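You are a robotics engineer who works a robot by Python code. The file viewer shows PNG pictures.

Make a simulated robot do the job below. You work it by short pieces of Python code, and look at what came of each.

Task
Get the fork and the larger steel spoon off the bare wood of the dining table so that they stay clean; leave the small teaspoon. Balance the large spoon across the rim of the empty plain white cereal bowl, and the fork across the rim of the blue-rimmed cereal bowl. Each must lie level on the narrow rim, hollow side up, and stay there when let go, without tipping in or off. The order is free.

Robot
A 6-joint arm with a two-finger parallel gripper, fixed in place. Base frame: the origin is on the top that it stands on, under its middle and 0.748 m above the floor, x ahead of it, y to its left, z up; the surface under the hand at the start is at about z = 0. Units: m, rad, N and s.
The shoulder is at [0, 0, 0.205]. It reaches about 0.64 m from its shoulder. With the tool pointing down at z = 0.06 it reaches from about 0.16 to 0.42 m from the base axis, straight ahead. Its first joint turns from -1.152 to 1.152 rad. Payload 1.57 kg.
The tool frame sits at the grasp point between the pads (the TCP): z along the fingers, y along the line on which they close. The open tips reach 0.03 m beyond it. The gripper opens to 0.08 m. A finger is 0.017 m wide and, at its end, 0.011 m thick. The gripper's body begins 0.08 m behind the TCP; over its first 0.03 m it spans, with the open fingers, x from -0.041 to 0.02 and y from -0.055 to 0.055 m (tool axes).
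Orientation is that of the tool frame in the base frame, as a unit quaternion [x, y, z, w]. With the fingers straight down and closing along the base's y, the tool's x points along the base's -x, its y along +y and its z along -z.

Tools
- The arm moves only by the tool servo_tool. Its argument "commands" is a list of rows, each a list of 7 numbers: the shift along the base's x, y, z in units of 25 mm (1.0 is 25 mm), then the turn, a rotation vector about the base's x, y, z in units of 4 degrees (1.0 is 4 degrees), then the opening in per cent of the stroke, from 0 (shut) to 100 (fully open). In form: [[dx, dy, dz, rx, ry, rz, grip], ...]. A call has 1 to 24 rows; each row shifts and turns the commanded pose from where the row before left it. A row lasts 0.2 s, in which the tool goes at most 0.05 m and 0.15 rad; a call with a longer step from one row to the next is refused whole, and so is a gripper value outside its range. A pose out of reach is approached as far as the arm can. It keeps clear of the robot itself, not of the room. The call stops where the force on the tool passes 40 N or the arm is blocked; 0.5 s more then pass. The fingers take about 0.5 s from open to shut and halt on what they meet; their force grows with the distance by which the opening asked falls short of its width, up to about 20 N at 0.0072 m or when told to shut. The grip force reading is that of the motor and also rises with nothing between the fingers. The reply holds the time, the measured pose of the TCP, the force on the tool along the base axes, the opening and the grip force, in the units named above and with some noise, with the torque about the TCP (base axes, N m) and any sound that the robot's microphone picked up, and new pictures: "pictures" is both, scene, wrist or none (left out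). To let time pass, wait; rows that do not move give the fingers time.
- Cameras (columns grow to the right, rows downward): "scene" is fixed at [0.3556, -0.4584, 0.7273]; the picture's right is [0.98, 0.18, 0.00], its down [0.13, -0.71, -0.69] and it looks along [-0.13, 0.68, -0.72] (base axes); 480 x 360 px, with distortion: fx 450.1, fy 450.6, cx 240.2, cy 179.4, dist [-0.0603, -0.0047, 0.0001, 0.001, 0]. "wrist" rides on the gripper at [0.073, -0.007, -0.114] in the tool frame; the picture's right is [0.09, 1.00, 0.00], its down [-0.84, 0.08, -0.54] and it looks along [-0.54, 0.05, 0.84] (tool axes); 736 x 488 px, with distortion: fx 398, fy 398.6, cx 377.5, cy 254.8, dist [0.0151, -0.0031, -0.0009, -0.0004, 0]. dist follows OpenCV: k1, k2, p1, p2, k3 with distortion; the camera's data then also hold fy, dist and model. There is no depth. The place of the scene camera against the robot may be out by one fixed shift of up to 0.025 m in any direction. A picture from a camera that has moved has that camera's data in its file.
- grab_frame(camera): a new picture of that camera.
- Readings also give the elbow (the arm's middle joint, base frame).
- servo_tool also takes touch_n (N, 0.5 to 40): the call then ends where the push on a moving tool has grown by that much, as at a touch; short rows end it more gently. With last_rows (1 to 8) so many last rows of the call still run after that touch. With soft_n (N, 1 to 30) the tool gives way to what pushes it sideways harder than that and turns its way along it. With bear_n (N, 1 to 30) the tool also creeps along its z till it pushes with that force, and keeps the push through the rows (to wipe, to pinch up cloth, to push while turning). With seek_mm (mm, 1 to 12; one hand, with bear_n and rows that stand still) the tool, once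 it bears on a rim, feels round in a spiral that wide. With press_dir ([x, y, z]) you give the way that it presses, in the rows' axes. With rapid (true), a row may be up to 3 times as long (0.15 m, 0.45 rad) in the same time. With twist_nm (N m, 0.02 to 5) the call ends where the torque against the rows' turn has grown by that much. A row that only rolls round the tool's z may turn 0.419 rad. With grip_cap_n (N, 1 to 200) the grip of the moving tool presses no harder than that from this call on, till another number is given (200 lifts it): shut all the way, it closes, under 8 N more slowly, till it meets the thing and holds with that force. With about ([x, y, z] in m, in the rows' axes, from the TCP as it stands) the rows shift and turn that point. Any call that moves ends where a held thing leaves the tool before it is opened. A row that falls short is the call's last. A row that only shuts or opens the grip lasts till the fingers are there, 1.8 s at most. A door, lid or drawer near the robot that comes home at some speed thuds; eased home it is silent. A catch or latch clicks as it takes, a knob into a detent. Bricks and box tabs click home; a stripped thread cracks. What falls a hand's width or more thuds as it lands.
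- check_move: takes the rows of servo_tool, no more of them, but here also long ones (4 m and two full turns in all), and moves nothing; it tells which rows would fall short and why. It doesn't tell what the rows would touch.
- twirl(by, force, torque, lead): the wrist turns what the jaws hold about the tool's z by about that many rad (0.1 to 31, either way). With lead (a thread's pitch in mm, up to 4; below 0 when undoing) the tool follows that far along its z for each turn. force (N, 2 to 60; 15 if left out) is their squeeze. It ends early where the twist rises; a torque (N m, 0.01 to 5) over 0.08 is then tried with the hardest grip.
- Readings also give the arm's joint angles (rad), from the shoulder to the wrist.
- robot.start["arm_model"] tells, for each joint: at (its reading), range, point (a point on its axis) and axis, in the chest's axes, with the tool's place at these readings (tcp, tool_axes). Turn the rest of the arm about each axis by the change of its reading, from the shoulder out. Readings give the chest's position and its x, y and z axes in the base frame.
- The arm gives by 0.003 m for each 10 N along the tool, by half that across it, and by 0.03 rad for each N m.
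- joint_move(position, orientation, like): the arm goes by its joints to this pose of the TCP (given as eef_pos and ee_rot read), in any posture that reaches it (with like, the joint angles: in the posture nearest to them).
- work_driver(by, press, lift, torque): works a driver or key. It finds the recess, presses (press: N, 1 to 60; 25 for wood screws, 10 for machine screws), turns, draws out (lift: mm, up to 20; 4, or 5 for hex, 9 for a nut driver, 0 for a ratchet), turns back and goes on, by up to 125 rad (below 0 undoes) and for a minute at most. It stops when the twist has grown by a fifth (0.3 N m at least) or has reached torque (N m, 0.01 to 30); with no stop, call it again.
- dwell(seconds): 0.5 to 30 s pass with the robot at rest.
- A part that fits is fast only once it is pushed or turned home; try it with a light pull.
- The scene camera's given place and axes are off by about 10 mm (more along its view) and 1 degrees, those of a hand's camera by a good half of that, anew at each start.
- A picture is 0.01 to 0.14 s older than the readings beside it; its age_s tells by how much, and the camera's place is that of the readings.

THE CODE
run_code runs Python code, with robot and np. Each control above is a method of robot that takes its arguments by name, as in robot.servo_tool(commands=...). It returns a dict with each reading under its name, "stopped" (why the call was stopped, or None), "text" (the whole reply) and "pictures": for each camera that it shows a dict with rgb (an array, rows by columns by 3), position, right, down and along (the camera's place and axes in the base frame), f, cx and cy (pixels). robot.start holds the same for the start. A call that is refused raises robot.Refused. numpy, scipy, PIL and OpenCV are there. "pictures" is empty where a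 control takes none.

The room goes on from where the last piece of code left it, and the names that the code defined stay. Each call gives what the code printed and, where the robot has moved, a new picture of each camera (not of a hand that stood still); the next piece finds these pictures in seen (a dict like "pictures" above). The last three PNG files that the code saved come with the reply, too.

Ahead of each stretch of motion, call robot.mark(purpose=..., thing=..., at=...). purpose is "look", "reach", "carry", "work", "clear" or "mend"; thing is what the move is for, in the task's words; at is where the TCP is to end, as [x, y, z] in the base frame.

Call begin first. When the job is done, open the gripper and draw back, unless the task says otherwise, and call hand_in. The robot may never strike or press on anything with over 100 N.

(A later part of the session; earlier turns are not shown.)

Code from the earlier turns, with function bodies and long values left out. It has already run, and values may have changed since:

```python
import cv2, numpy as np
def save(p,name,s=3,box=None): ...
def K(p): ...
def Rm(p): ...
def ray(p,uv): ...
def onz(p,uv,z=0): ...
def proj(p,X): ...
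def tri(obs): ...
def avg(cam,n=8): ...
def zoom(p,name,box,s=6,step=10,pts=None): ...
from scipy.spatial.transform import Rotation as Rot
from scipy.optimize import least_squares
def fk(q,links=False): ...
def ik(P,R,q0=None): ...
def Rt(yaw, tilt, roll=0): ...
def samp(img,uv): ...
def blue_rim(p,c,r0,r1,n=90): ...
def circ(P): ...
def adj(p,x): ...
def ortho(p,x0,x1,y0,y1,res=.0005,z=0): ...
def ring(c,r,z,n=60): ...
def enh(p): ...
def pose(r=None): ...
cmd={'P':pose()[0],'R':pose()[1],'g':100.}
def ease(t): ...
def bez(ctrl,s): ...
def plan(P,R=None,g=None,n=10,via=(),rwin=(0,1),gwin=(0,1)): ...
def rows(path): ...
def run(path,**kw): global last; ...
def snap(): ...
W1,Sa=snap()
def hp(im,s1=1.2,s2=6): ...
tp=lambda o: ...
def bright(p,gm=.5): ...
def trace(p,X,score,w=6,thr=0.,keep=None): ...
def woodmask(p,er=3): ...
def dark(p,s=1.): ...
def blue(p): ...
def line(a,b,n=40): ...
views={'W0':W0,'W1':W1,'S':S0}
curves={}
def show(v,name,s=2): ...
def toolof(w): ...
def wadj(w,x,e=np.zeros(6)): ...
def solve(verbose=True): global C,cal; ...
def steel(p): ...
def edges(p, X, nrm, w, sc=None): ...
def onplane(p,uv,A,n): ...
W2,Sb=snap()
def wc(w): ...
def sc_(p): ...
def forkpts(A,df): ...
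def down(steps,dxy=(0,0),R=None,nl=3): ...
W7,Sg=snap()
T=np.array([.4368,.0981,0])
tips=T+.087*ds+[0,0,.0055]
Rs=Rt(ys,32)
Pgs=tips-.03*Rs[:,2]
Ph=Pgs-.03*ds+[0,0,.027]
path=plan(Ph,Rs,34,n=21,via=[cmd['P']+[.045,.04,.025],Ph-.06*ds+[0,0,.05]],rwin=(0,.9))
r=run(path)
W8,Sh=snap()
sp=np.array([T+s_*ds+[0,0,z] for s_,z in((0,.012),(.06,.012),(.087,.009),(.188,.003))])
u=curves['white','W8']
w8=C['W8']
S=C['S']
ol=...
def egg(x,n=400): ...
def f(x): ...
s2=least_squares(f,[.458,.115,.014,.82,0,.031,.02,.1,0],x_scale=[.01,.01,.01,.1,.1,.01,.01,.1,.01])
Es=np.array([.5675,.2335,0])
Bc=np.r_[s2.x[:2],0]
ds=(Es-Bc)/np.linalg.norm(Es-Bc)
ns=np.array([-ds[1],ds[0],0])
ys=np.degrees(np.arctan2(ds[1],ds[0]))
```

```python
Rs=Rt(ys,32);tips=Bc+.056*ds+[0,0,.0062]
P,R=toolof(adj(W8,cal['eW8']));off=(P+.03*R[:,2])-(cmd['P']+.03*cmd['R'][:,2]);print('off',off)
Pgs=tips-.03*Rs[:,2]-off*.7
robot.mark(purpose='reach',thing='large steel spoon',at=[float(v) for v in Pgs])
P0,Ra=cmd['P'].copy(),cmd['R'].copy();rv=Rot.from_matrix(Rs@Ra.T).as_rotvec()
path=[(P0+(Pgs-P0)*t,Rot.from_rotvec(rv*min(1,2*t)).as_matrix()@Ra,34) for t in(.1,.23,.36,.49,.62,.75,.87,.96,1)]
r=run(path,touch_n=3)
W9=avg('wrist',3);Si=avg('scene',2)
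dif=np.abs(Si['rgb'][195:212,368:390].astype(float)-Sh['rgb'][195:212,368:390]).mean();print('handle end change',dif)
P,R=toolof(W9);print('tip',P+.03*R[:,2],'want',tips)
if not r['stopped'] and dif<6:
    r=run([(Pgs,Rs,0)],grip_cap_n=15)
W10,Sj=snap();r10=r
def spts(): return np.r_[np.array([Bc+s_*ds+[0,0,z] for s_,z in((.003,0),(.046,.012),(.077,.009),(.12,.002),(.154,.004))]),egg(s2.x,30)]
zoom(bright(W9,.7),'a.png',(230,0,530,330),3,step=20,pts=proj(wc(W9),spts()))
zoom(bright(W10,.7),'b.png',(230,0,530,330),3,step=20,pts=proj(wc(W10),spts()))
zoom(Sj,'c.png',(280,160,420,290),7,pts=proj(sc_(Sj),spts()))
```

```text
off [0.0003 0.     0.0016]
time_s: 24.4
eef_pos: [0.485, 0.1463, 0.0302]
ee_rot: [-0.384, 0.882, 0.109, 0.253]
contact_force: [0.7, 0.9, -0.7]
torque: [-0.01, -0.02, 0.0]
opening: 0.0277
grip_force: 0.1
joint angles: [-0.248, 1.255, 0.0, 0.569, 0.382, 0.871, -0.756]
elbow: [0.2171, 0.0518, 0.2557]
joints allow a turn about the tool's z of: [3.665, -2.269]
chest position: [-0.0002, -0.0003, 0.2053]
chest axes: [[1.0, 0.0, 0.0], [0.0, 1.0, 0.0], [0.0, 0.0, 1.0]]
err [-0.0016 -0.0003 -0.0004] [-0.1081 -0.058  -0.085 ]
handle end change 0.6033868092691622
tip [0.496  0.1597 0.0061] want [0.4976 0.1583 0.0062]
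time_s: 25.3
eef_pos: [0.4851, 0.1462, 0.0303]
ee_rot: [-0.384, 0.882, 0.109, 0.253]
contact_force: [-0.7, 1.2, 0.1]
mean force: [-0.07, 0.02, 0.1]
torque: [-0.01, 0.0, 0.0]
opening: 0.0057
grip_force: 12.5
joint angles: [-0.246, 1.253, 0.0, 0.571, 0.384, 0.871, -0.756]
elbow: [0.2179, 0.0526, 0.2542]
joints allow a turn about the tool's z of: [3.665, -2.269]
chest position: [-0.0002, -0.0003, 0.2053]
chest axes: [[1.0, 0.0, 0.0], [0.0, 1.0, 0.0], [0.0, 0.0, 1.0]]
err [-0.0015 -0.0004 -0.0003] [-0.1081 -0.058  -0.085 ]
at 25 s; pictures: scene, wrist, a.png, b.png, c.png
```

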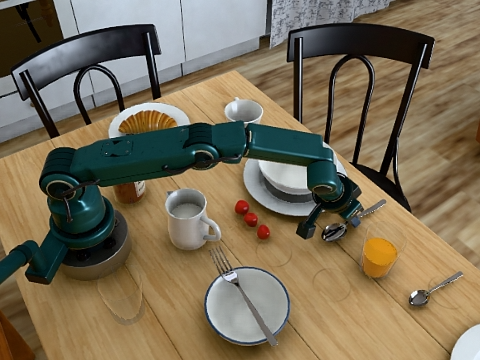

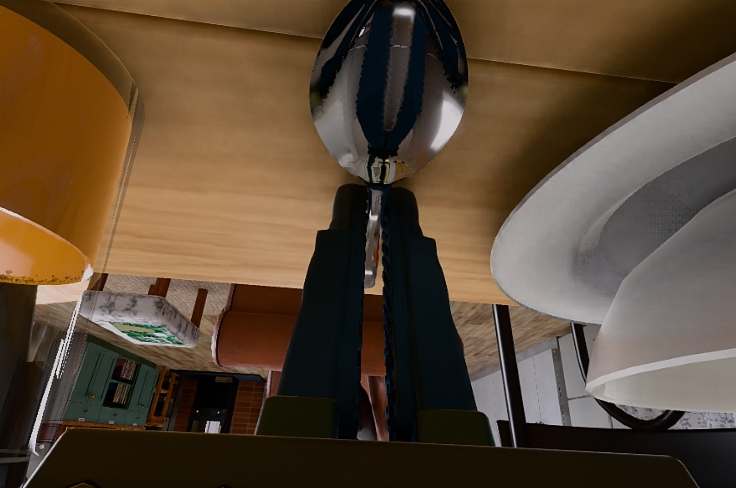

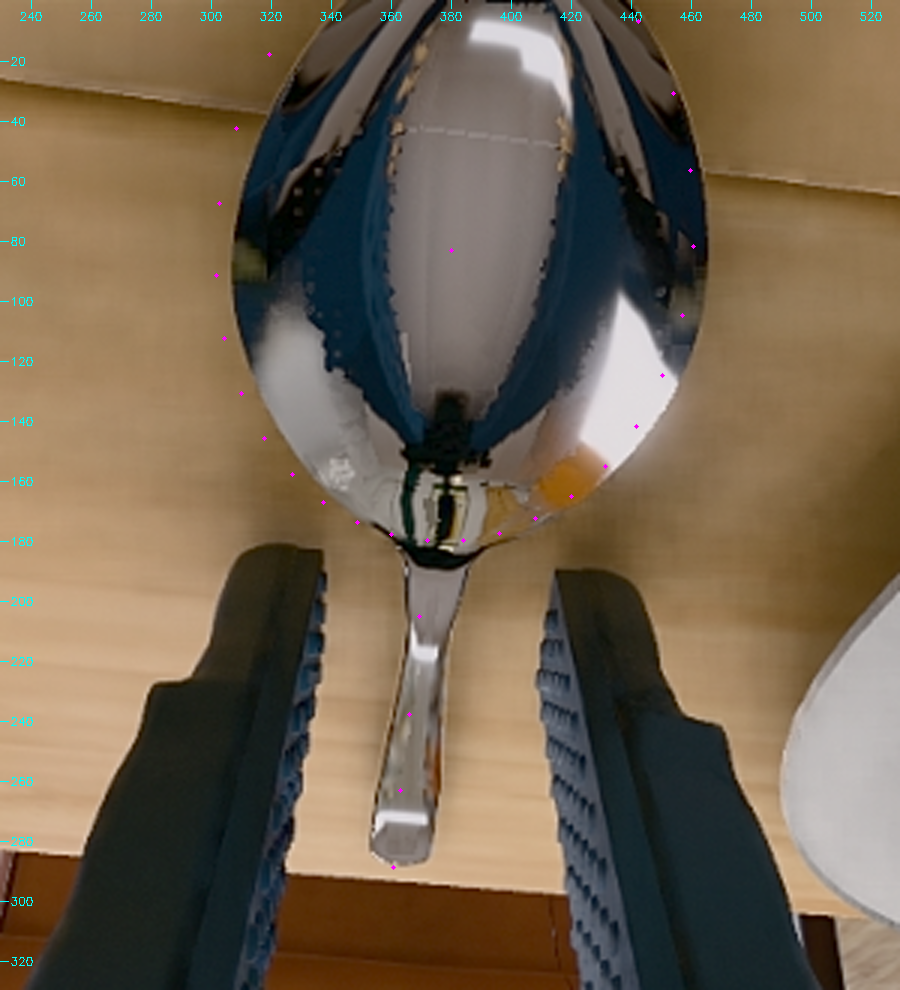

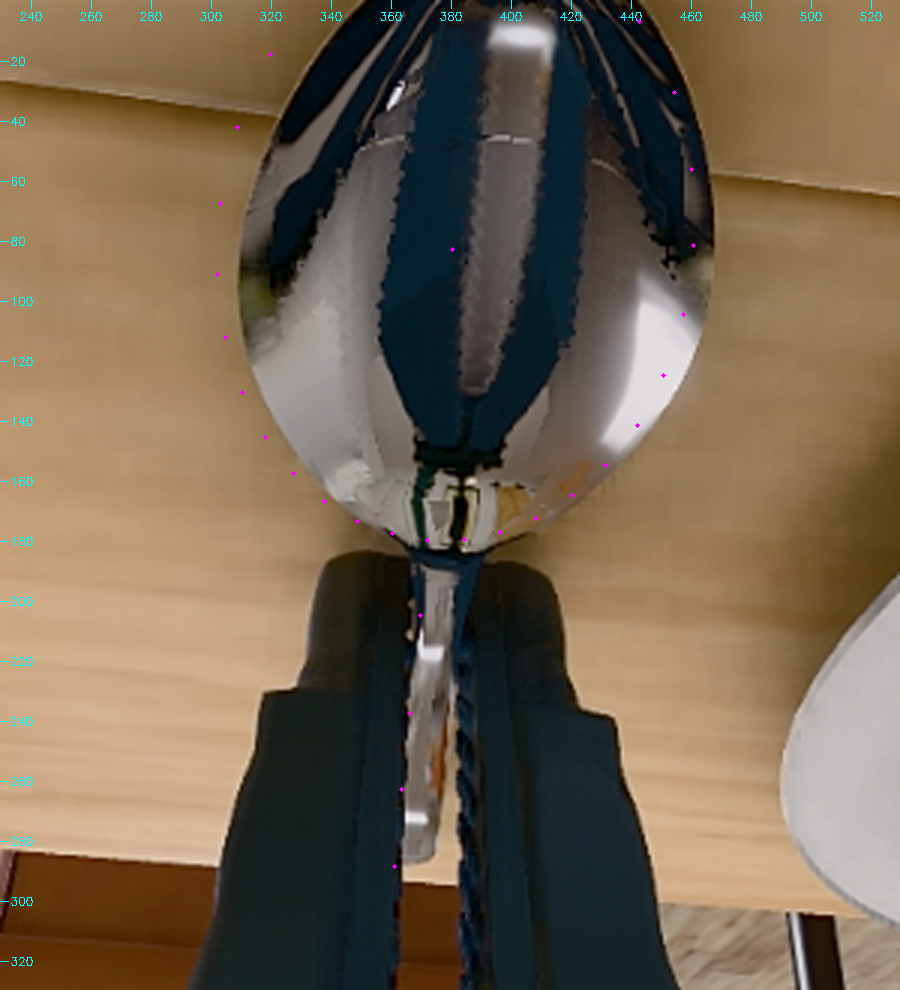

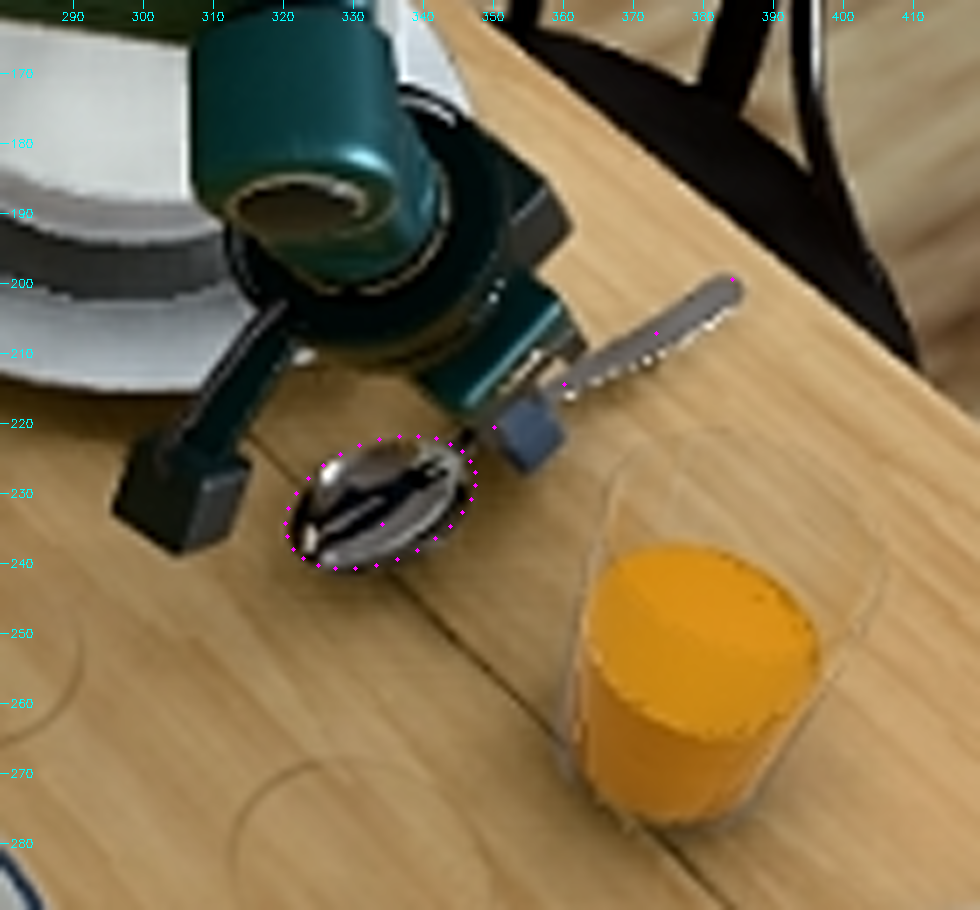

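```python
def outline(p,c,a,b,n=90,w=14):
    im=cv2.GaussianBlur(np.asarray(p['rgb']).astype('f4'),(0,0),.7);out=[]
    for t in np.linspace(0,2*np.pi,n,endpoint=False):
        d=np.array([b*np.sin(t)-.08*a*np.cos(t),a*np.cos(t)+.08*b*np.sin(t)]);m=d/np.linalg.norm(d);dd=np.arange(w,-w,-.25);uv=np.array(c)+d+dd[:,None]*m
        if uv[:,1].min()<1 or abs(t)<.45 or t>2*np.pi-.45:continue
        v=np.stack([samp(im[...,k],uv) for k in range(3)],1);g=np.linalg.norm(v[4:]-v[:-4],axis=1)
        ii=np.where(g>9)[0]
        if len(ii)==0:continue
        i=ii[0]
        while i<len(g)-1 and g[i+1]>g[i]:i+=1
        out.append(uv[i+2])
    return np.array(out)
def fitroll(p,u,z=.0145,pit=.08):
    P,R=toolof(p['raw']);
    def loc(x):
        Rr_=Rot.from_euler('ZYX',[x[2],pit,x[3]]).as_matrix();c=np.r_[x[:2],z]
        return (onplane(p,u,c,Rr_[:,2])-c)@Rr_
    def f(x):
        L=loc(x);t=np.arctan2(L[:,1]/x[5],L[:,0]/x[4]);rr=np.hypot(L[:,0]/x[4],L[:,1]/x[5])
        res=(rr-1-x[6]*np.cos(3*t)-x[7]*np.cos(4*t))*80
        Rr_=Rot.from_euler('ZYX',[x[2],pit,x[3]]).as_matrix();e=proj(p,np.r_[x[:2],z]+Rr_@[.154,0,.002])[0]
        return np.r_[res,(e[0]+.08*(e[1]-p['end'][1])-p['end'][0])*3,x[6]/.02,x[7]/.02]
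    c0=(P+.03*R[:,2])[:2]-.056*ds[:2] if 'c0' not in p else p['c0']
    s=least_squares(f,[*c0,np.radians(ys),0,.033,.019,0,0],x_scale=[.01,.01,.1,.1,.01,.01,.1,.1],loss='soft_l1',f_scale=.5)
    print(s.x,np.degrees(s.x[2:4]),np.median(np.abs(s.fun)));return s.x
u8=outline(W8,(376,95),73,56);u9=outline(W9,(386,82),102,78);u10=outline(W10,(388,82),102,78)
x8=fitroll(dict(wc(W8),raw=W8,end=(366,264.5),c0=Bc[:2]),u8);x9=fitroll(dict(wc(W9),raw=W9,end=(363,287.5)),u9);x10=fitroll(dict(wc(W10),raw=W10,end=(364.5,287)),u10)
zoom(bright(W9,.7),'a.png',(290,0,490,300),4,step=20,pts=u9)
zoom(bright(W10,.7),'b.png',(290,0,490,300),4,step=20,pts=u10)
```

```text
[0.4579 0.1153 0.8225 0.0241 0.034  0.0187 0.0041 0.0218] [47.1247  1.3802] 0.2900406311297482
[0.458  0.1175 0.8229 0.0338 0.0336 0.0184 0.0062 0.0241] [47.1504  1.9383] 0.23638277122994072
[ 0.4576  0.1178  0.8245 -0.0179  0.0334  0.0184  0.0027  0.0211] [47.2385 -1.025 ] 0.3022338976117068
at 25 s; pictures: a.png, b.png
```

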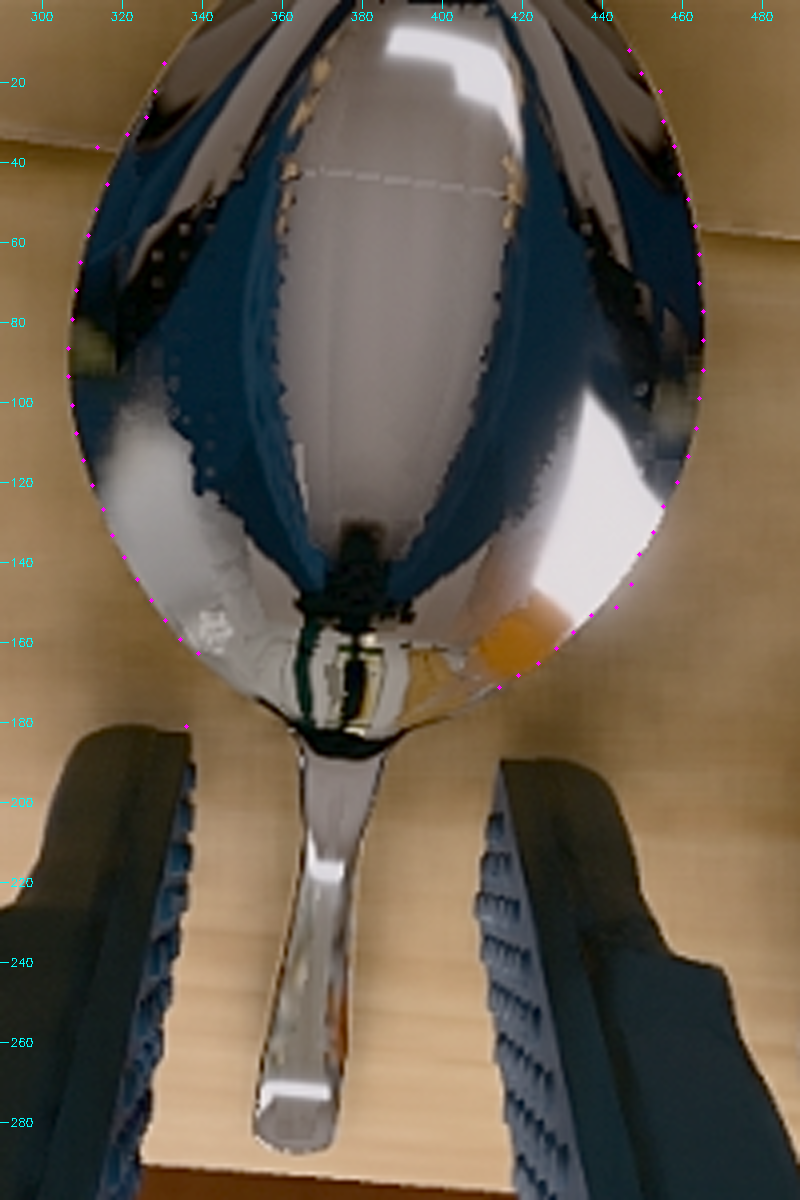

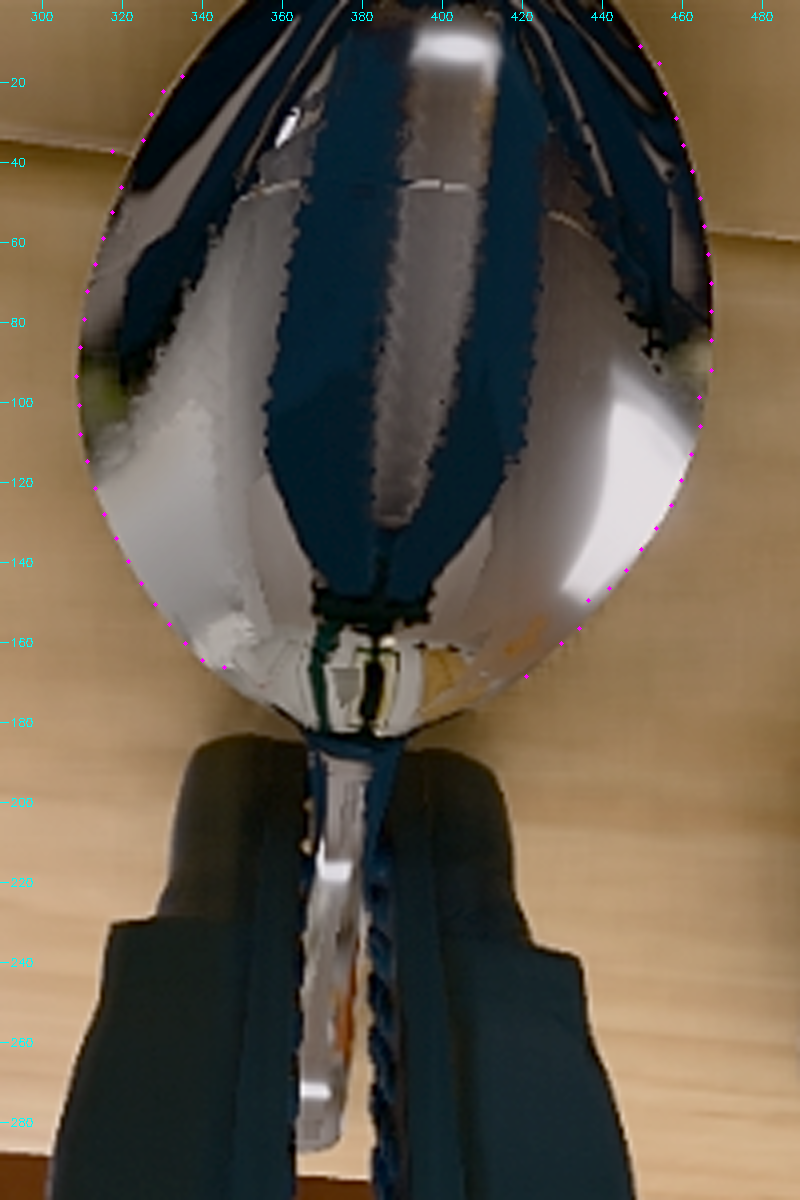

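```python
P10,R10=toolof(W10);Bc=np.r_[x10[:2],0];ds=np.array([np.cos(x10[2]),np.sin(x10[2]),0]);ns=np.array([-ds[1],ds[0],0])
sp_t=(np.array([Bc+s_*ds+[0,0,z] for s_,z in((-.033,.017),(.003,0),(.046,.012),(.077,.009),(.12,.002),(.138,0),(.154,.004))])-P10)@R10
wb=cal['white'];half=.0675;offs=np.sqrt(wb[2]**2-half**2)
shift=np.r_[wb[:2],wb[3]]-offs*ns-(Bc+(.003+half)*ds)
Pp=Pgs+shift;Ph=Pp+[0,0,.011]
path=plan(Ph,Rs,0,n=14,via=[Pgs+[0,0,.105]-.012*ds,Ph+[0,0,.035]])
ck=robot.check_move(commands=rows(path))['text'];print(ck,Pp,offs,ik(Pp,Rs,r10['joint angles']))
if ck.startswith('every'):
    robot.mark(purpose='carry',thing='large steel spoon',at=[float(v) for v in Pp])
    r=run(path)
    W11,Sk=snap();r11=r
    P,R=toolof(W11);pts=np.r_[P+sp_t@R.T,ring(wb,wb[2],wb[3])]
    zoom(W11,'a.png',(200,0,736,330),2.7,step=40,pts=proj(wc(W11),pts))
    zoom(Sk,'b.png',(230,100,380,240),7,pts=proj(sc_(Sk),pts))
```

```text
every row is in reach [0.3841 0.1979 0.0973] 0.04778256799893988 (array([-0.4732,  0.6491,  0.    ,  1.4672,  0.3703,  0.5242, -0.6236]), np.float64(4.58028201006448e-14))
time_s: 28.6
eef_pos: [0.3842, 0.1978, 0.1085]
ee_rot: [-0.384, 0.881, 0.11, 0.253]
contact_force: [-0.1, 0.8, -0.7]
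torque: [-0.01, 0.05, -0.03]
opening: 0.0057
grip_force: 19.9
joint angles: [-0.476, 0.625, 0.0, 1.45, 0.34, 0.56, -0.586]
elbow: [0.1331, 0.0696, 0.3741]
joints allow a turn about the tool's z of: [3.491, -2.443]
chest position: [-0.0002, -0.0003, 0.2053]
chest axes: [[1.0, 0.0, 0.0], [0.0, 1.0, 0.0], [0.0, 0.0, 1.0]]
err [ 0.0001 -0.0001  0.0002] [ 0.0055 -0.043  -0.0121]
at 29 s; pictures: scene, wrist, a.png, b.png
```

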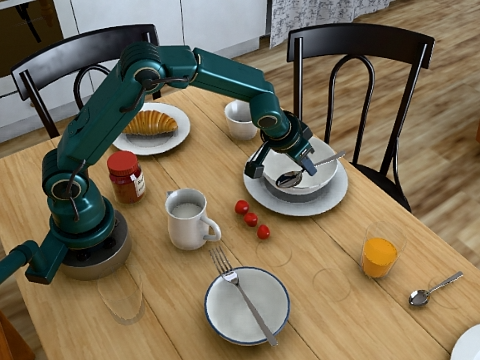

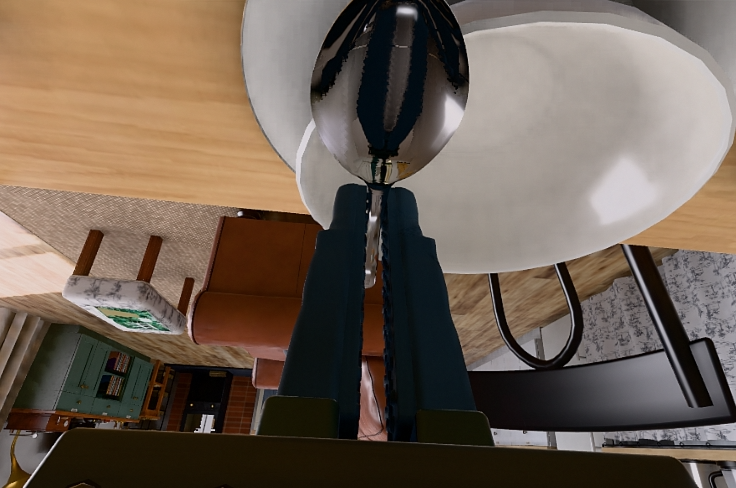

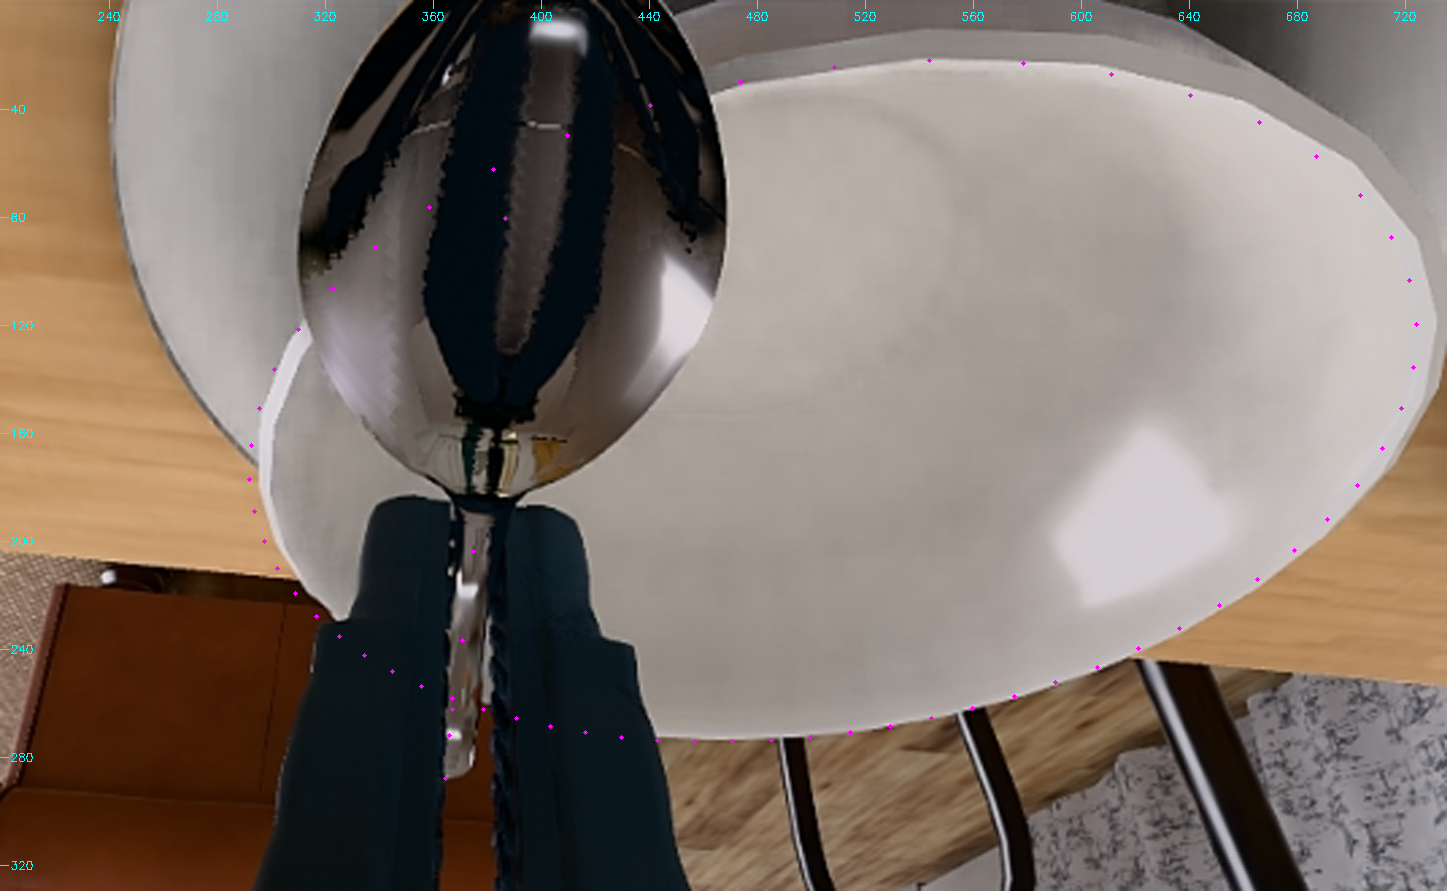

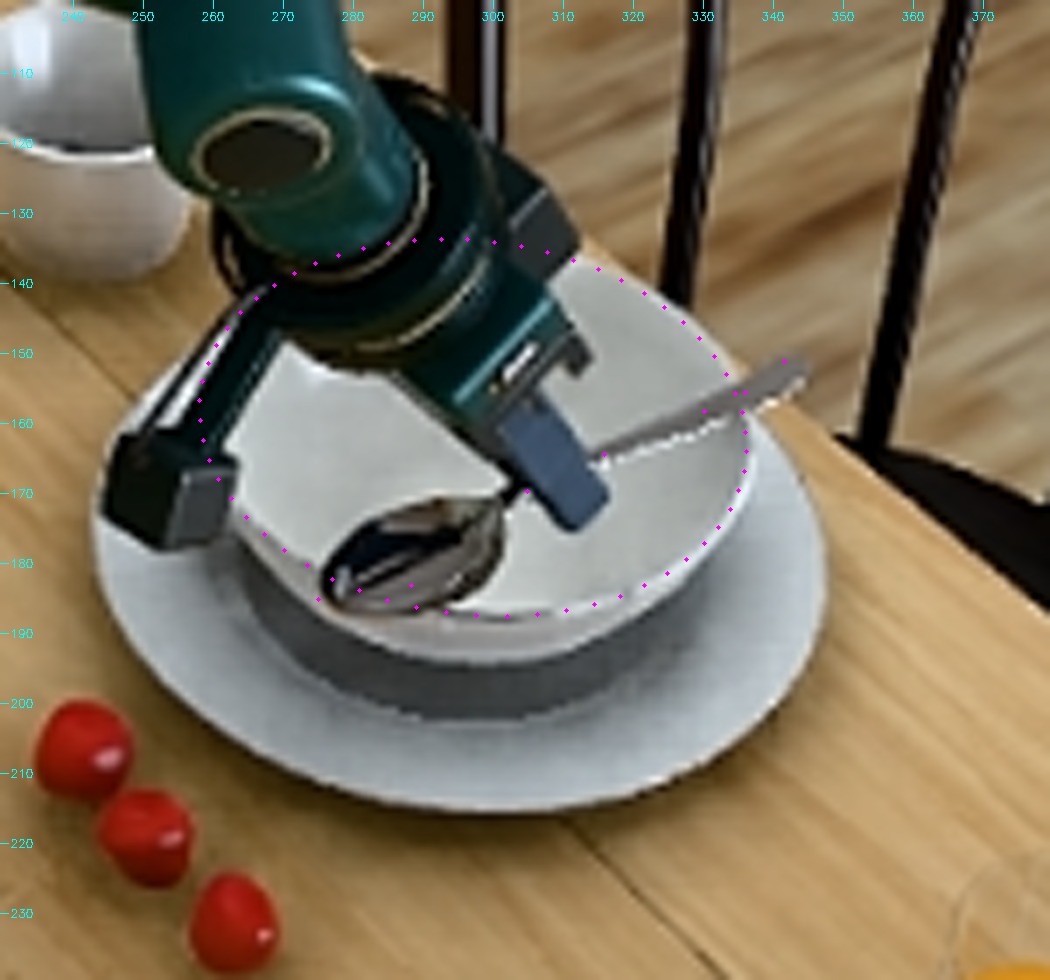

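```python
w11=wc(W11)
def pz(L): return np.array(L,float)/2.7+[199.5,-.5]
inner=pz([(714,95),(780,78),(925,59),(1095,65),(1240,100),(1350,160),(1417,240),(1437,322),(1424,400),(311,335),(285,390),(273,440),(272,495)])
outer=pz([(705,68),(780,50),(925,30),(1100,35),(1255,73),(1365,137),(1435,222),(1440,385),(1395,467),(1325,537),(1230,606),(1130,660),(1000,702),(880,728),(720,740),(300,325),(275,370),(259,430),(259,485),(278,548),(300,583)])
for z in(.065,.066,.0667,.0675,.0685):print(z,circ(onz(w11,inner,z)),circ(onz(w11,outer,z)))
ci,co=circ(onz(w11,inner,.0667)),circ(onz(w11,outer,.0667));cm=(ci+co)/2
u=proj(w11,ring(cm,cm[2],.0667,40));views['W11']=W11;curves['white','W11']=u
views['W10']=W10;w10=wc(W10)
u=trace(w10,ring(wb,wb[2],wb[3],200),-dark(W10,2),12,.02);curves['white','W10']=u[u[:,1]<385]
u=trace(w10,line(*onz(w10,[(110,12),(660,82)]),40),dark(W10,2),8,.05);curves['seamA','W10']=u[(u[:,0]<305)|(u[:,0]>475)]
solve(False);print(cal['white'],cal['w'],cal['eW10'],cal['eW11'],cal['tz'])
x10=fitroll(dict(C['W10'],raw=W10,end=(364.5,287)),u10)
P10,R10=toolof(adj(W10,cal['eW10']));Bc=np.r_[x10[:2],0];ds=np.array([np.cos(x10[2]),np.sin(x10[2]),0]);ns=np.array([-ds[1],ds[0],0])
sp_t=(np.array([Bc+s_*ds+[0,0,z] for s_,z in((-.033,.017),(.003,0),(.046,.012),(.077,.009),(.12,.002),(.138,0),(.154,.004))])-P10)@R10
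P,R=toolof(adj(W11,cal['eW11']));F=P+sp_t@R.T;wb=cal['white'];D=F-np.r_[wb[:2],wb[3]]
print(np.c_[D@ds,D@ns,D[:,2],np.linalg.norm(D[:,:2],axis=1)-wb[2]])
u11=outline(W11,(388,82),102,78)
a=np.asarray(W10['rgb']).copy();a[...,1]=W11['rgb'][...,1]
zoom(bright(dict(W10,rgb=a),.6),'a.png',(290,0,490,300),4,step=20,pts=u10)
zoom(W11,'b.png',(200,0,736,330),2.7,step=40,pts=proj(C['W11'],np.r_[F,ring(wb,wb[2],wb[3])]))
zoom(bright(W10,.7),'c.png',(570,330,736,420),8,step=20,pts=proj(C['W10'],ring(wb,wb[2],wb[3],120)))
```

```text
0.065 [0.3665 0.2566 0.0835 0.0002] [0.366  0.2554 0.0848 0.0003]
0.066 [0.3659 0.2551 0.0826 0.0002] [0.3654 0.254  0.084  0.0003]
0.0667 [0.3655 0.2541 0.0821 0.0002] [0.365  0.2529 0.0834 0.0003]
0.0675 [0.365  0.2529 0.0814 0.0002] [0.3645 0.2518 0.0827 0.0003]
0.0685 [0.3644 0.2515 0.0806 0.0002] [0.3639 0.2503 0.0818 0.0003]
[0.3675 0.2534 0.0829 0.0668] [ 0.002   0.0028  0.0066  0.0001 -0.0003  0.009 ] [-0.0004  0.0002 -0.0003 -0.0002 -0.0003  0.0012] [ 0.0019 -0.0002  0.0002  0.     -0.0006 -0.0013] [-0.0002]
[ 0.457   0.1177  0.8268 -0.0184  0.0333  0.0184  0.0027  0.0211] [47.3737 -1.0531] 0.30193791074603804
[[-0.103  -0.0501  0.0265  0.0317]
 [-0.067  -0.0501  0.0095  0.0009]
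 [-0.024  -0.0502  0.0215 -0.0272]
 [ 0.007  -0.0502  0.0185 -0.0322]
 [ 0.05   -0.0503  0.0115 -0.012 ]
 [ 0.068  -0.0503  0.0095  0.0017]
 [ 0.084  -0.0503  0.0135  0.015 ]]
at 29 s; pictures: a.png, b.png, c.png
```

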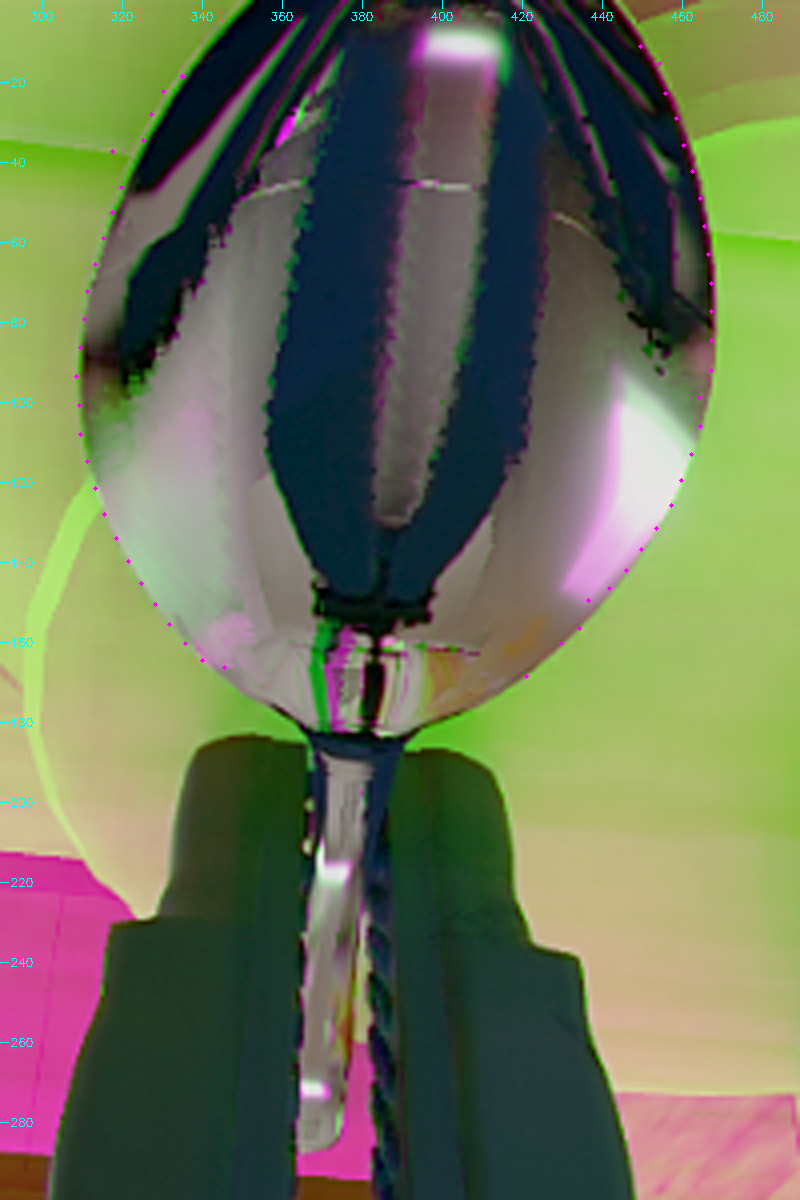

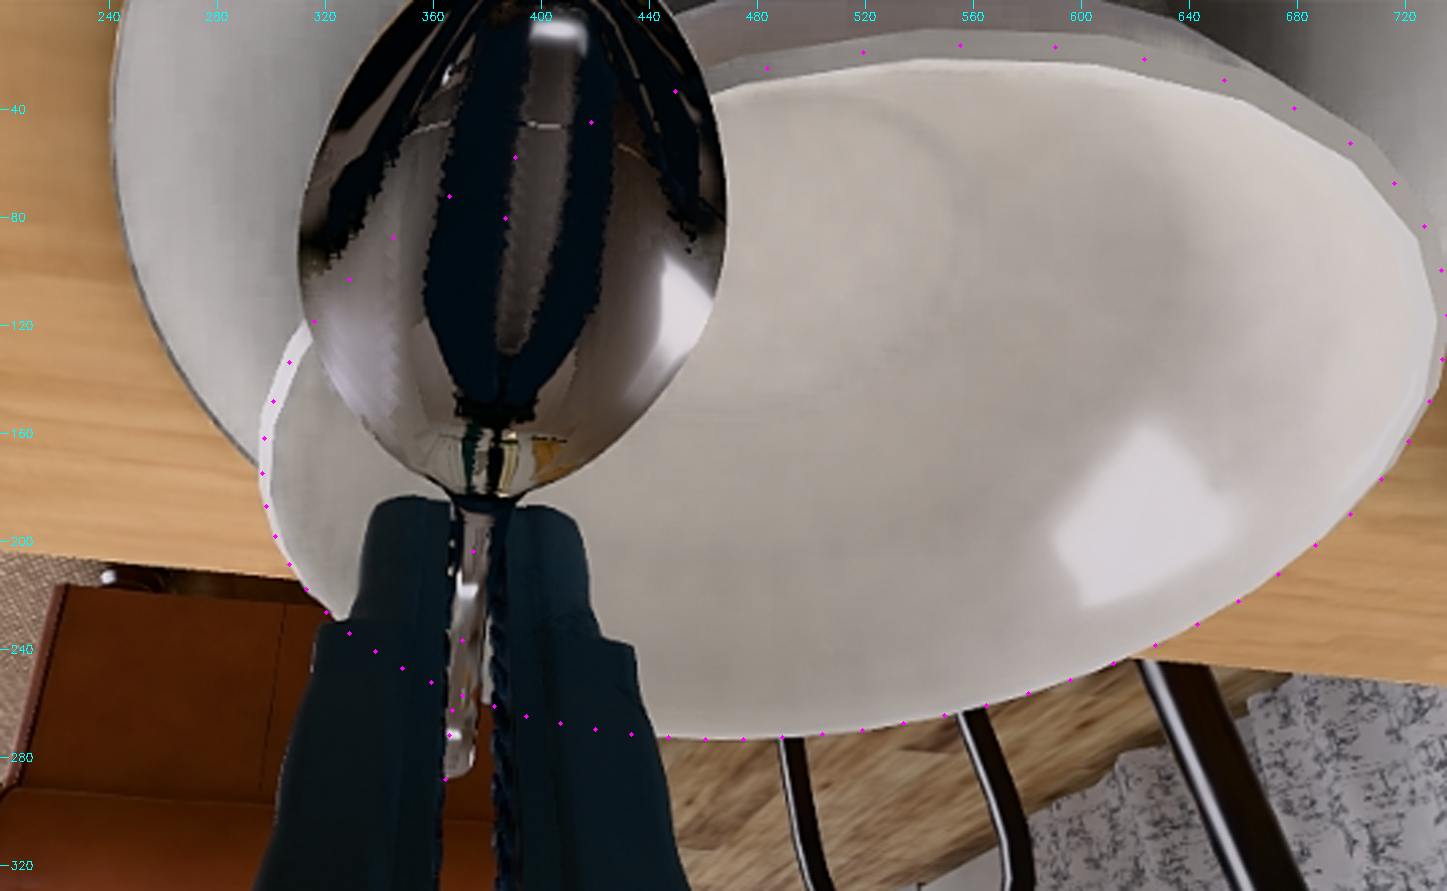

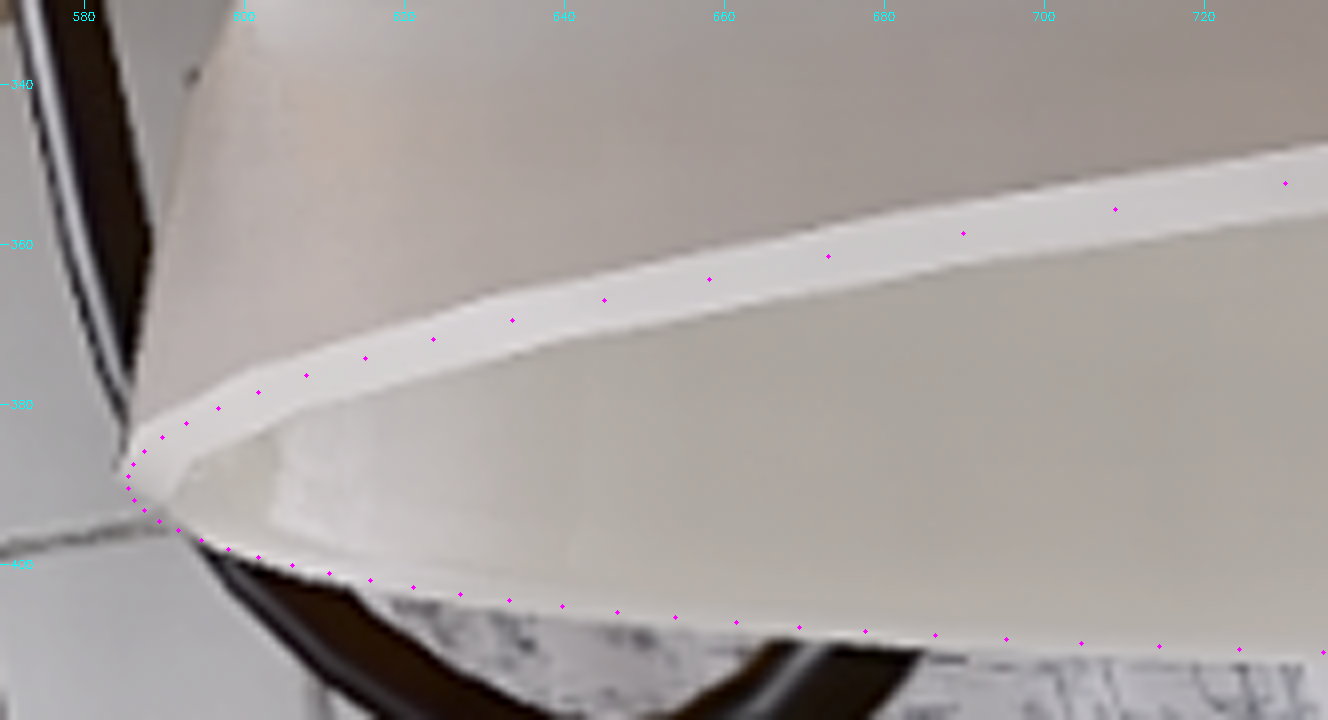

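```python
path=down([1.5,2.3,1.9,1]+[.5]*11,dxy=.0035*ns[:2]);Pl=path[-1][0].copy()
r=run(path,touch_n=1.2)
W12,Sl=snap();r12=r
P,R=toolof(W12);print('went',P-toolof(W11)[0],np.array(r12['eef_pos'])-r11['eef_pos']);pts=np.r_[P+sp_t@R.T,ring(wb,wb[2],wb[3])]
zoom(W12,'a.png',(200,0,736,330),2.7,step=40,pts=proj(wc(W12),pts))
zoom(Sl,'b.png',(230,100,380,240),7,pts=proj(sc_(Sl),pts))
a=np.asarray(W11['rgb']).copy();a[...,1]=W12['rgb'][...,1]
zoom(bright(dict(W10,rgb=a),.6),'c.png',(290,0,490,300),4,step=20)
```

```text
time_s: 31.8
eef_pos: [0.3813, 0.2002, 0.0996]
ee_rot: [-0.383, 0.881, 0.109, 0.254]
contact_force: [0.5, -1.3, -0.4]
torque: [0.05, -0.06, -0.03]
opening: 0.0057
grip_force: 20.0
joint angles: [-0.487, 0.637, 0.0, 1.482, 0.358, 0.515, -0.6]
elbow: [0.1339, 0.0705, 0.373]
joints allow a turn about the tool's z of: [3.491, -2.269]
chest position: [-0.0002, -0.0003, 0.2053]
chest axes: [[1.0, 0.0, 0.0], [0.0, 1.0, 0.0], [0.0, 0.0, 1.0]]
stopped in row 14: the force on the tool changed by as much as was asked; the commanded pose now lies on the row's line, as far along as the tool got
err [-0.0003 -0.0001  0.0035] [-0.0225 -0.1754 -0.1547]
went [-0.0021  0.0013 -0.0089] [-0.0029  0.0024 -0.0089]
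at 32 s; pictures: scene, wrist, a.png, b.png, c.png
```

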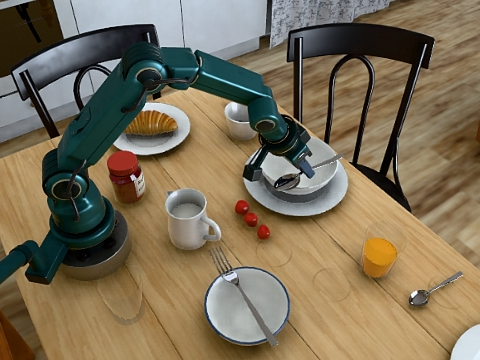

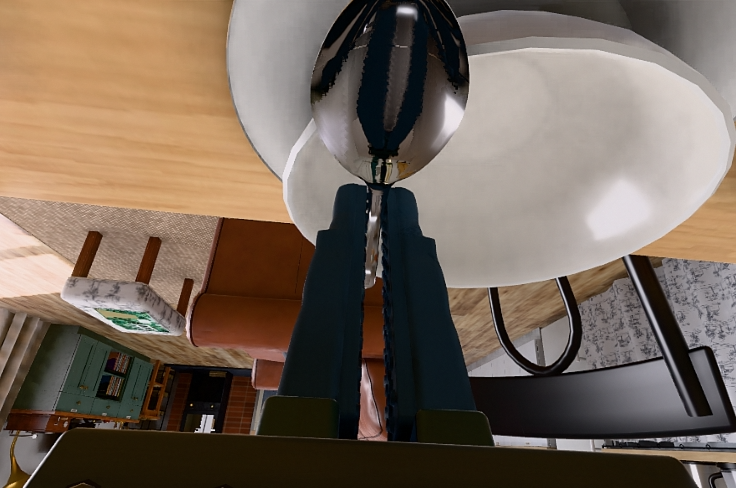

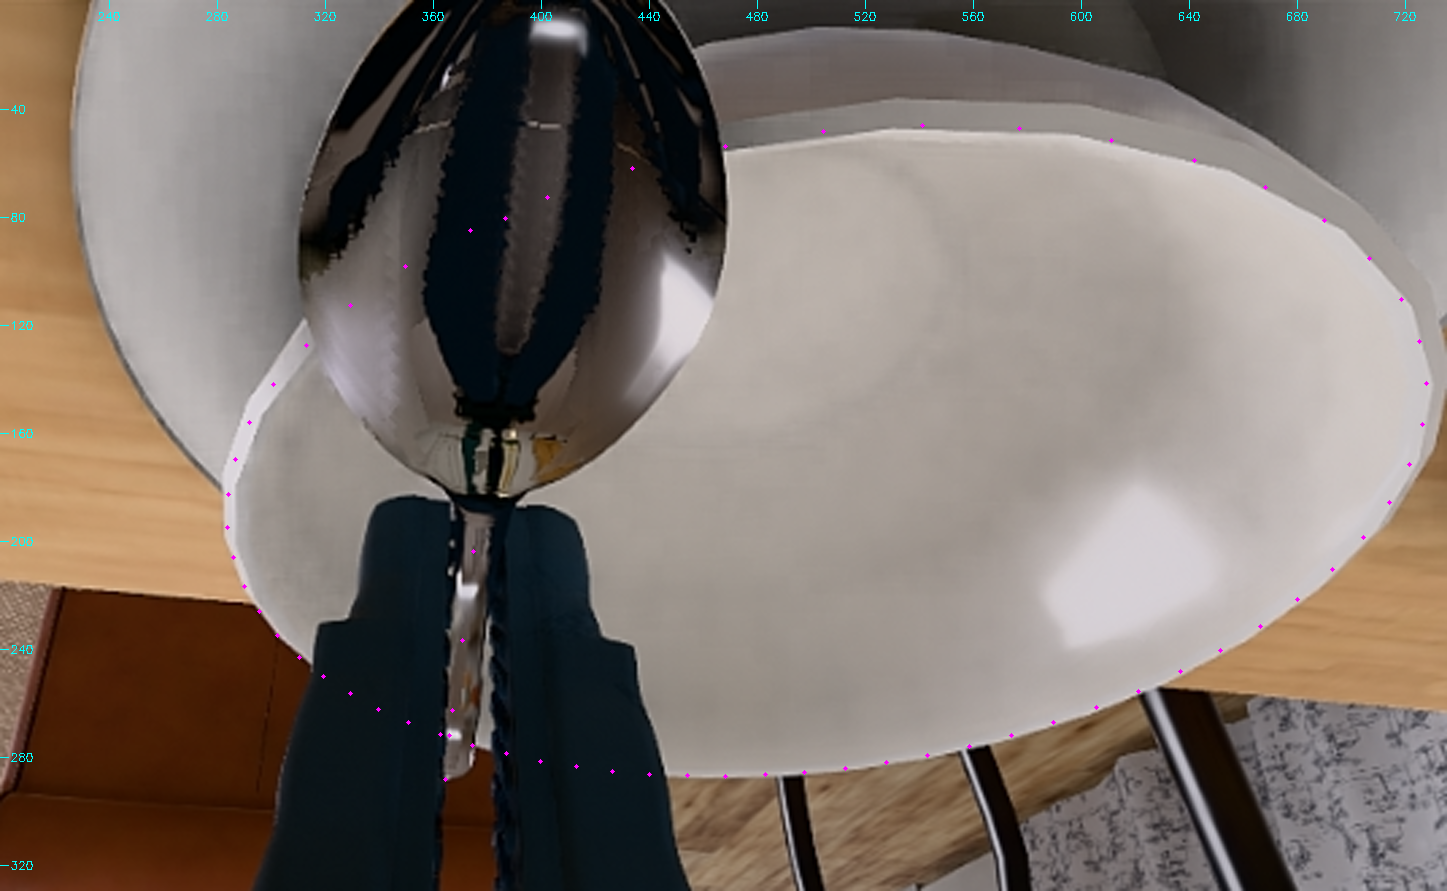

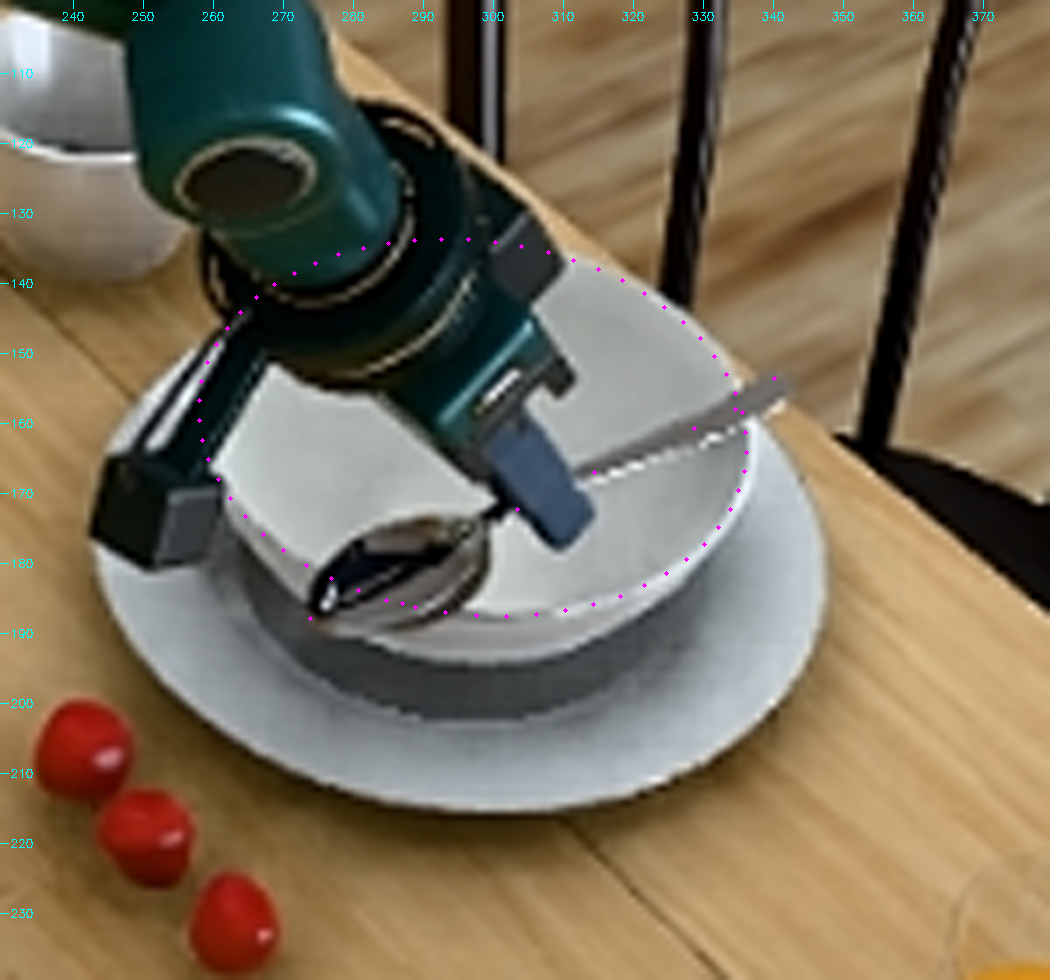

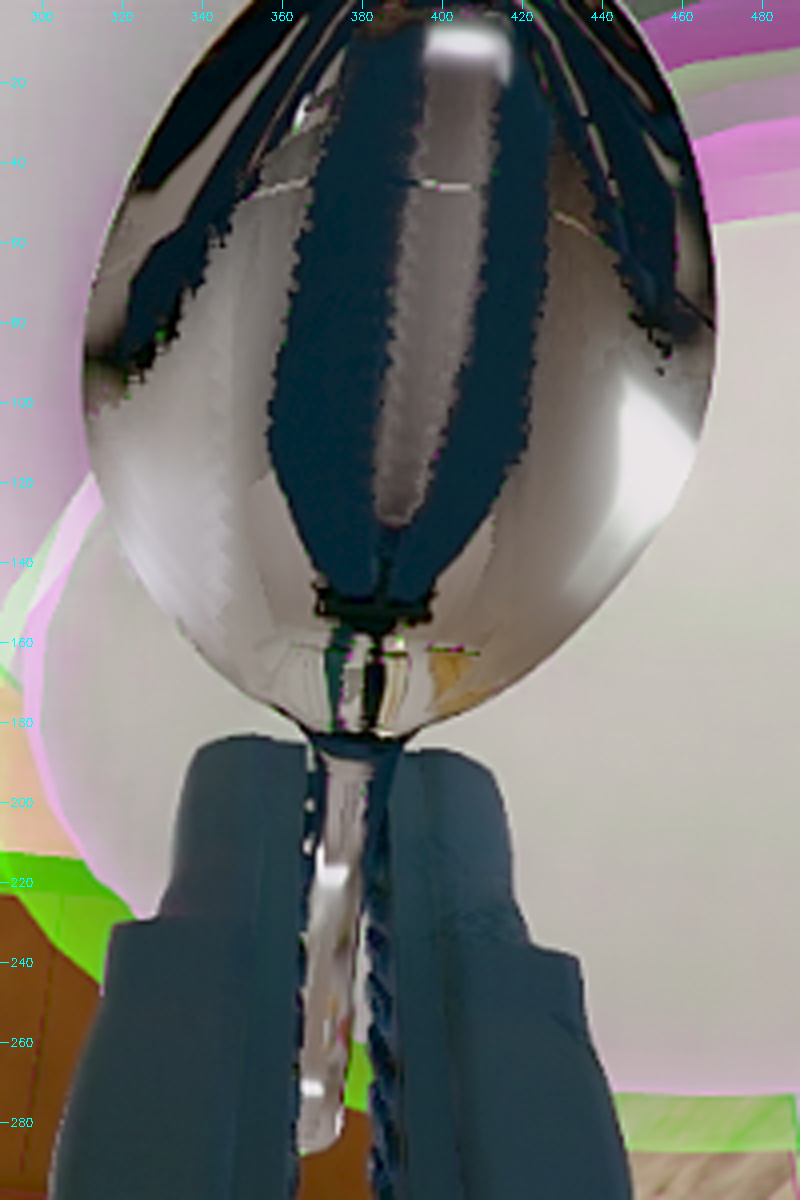

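```python
cmd['P']=np.r_[Pl[:2],.0994];cmd['R']=Rs;P0=cmd['P'].copy()
Pc=P0+[0,0,.085]-.06*ds
robot.mark(purpose='clear',thing='large steel spoon',at=[float(v) for v in Pc])
r=run([(P0,Rs,g) for g in(9,16,25,34)])
W13,Sm=snap();r13=r
zoom(W13,'a.png',(200,0,736,330),2.7,step=40,pts=u10)
zoom(Sm,'b.png',(230,100,380,240),7,pts=proj(sc_(Sm),pts))
```

```text
time_s: 32.9
eef_pos: [0.3813, 0.2003, 0.0996]
ee_rot: [-0.383, 0.881, 0.109, 0.254]
contact_force: [0.5, 0.4, 0.3]
mean force: [0.01, -0.22, -0.26]
torque: [0.01, 0.03, 0.04]
opening: 0.0278
grip_force: 0.1
joint angles: [-0.487, 0.637, 0.0, 1.482, 0.36, 0.515, -0.602]
elbow: [0.1339, 0.0705, 0.373]
joints allow a turn about the tool's z of: [3.491, -2.269]
chest position: [-0.0002, -0.0003, 0.2053]
chest axes: [[1.0, 0.0, 0.0], [0.0, 1.0, 0.0], [0.0, 0.0, 1.0]]
err [-0.0003 -0.      0.0002] [-0.0225 -0.1754 -0.1547]
at 33 s; pictures: scene, wrist, a.png, b.png
```

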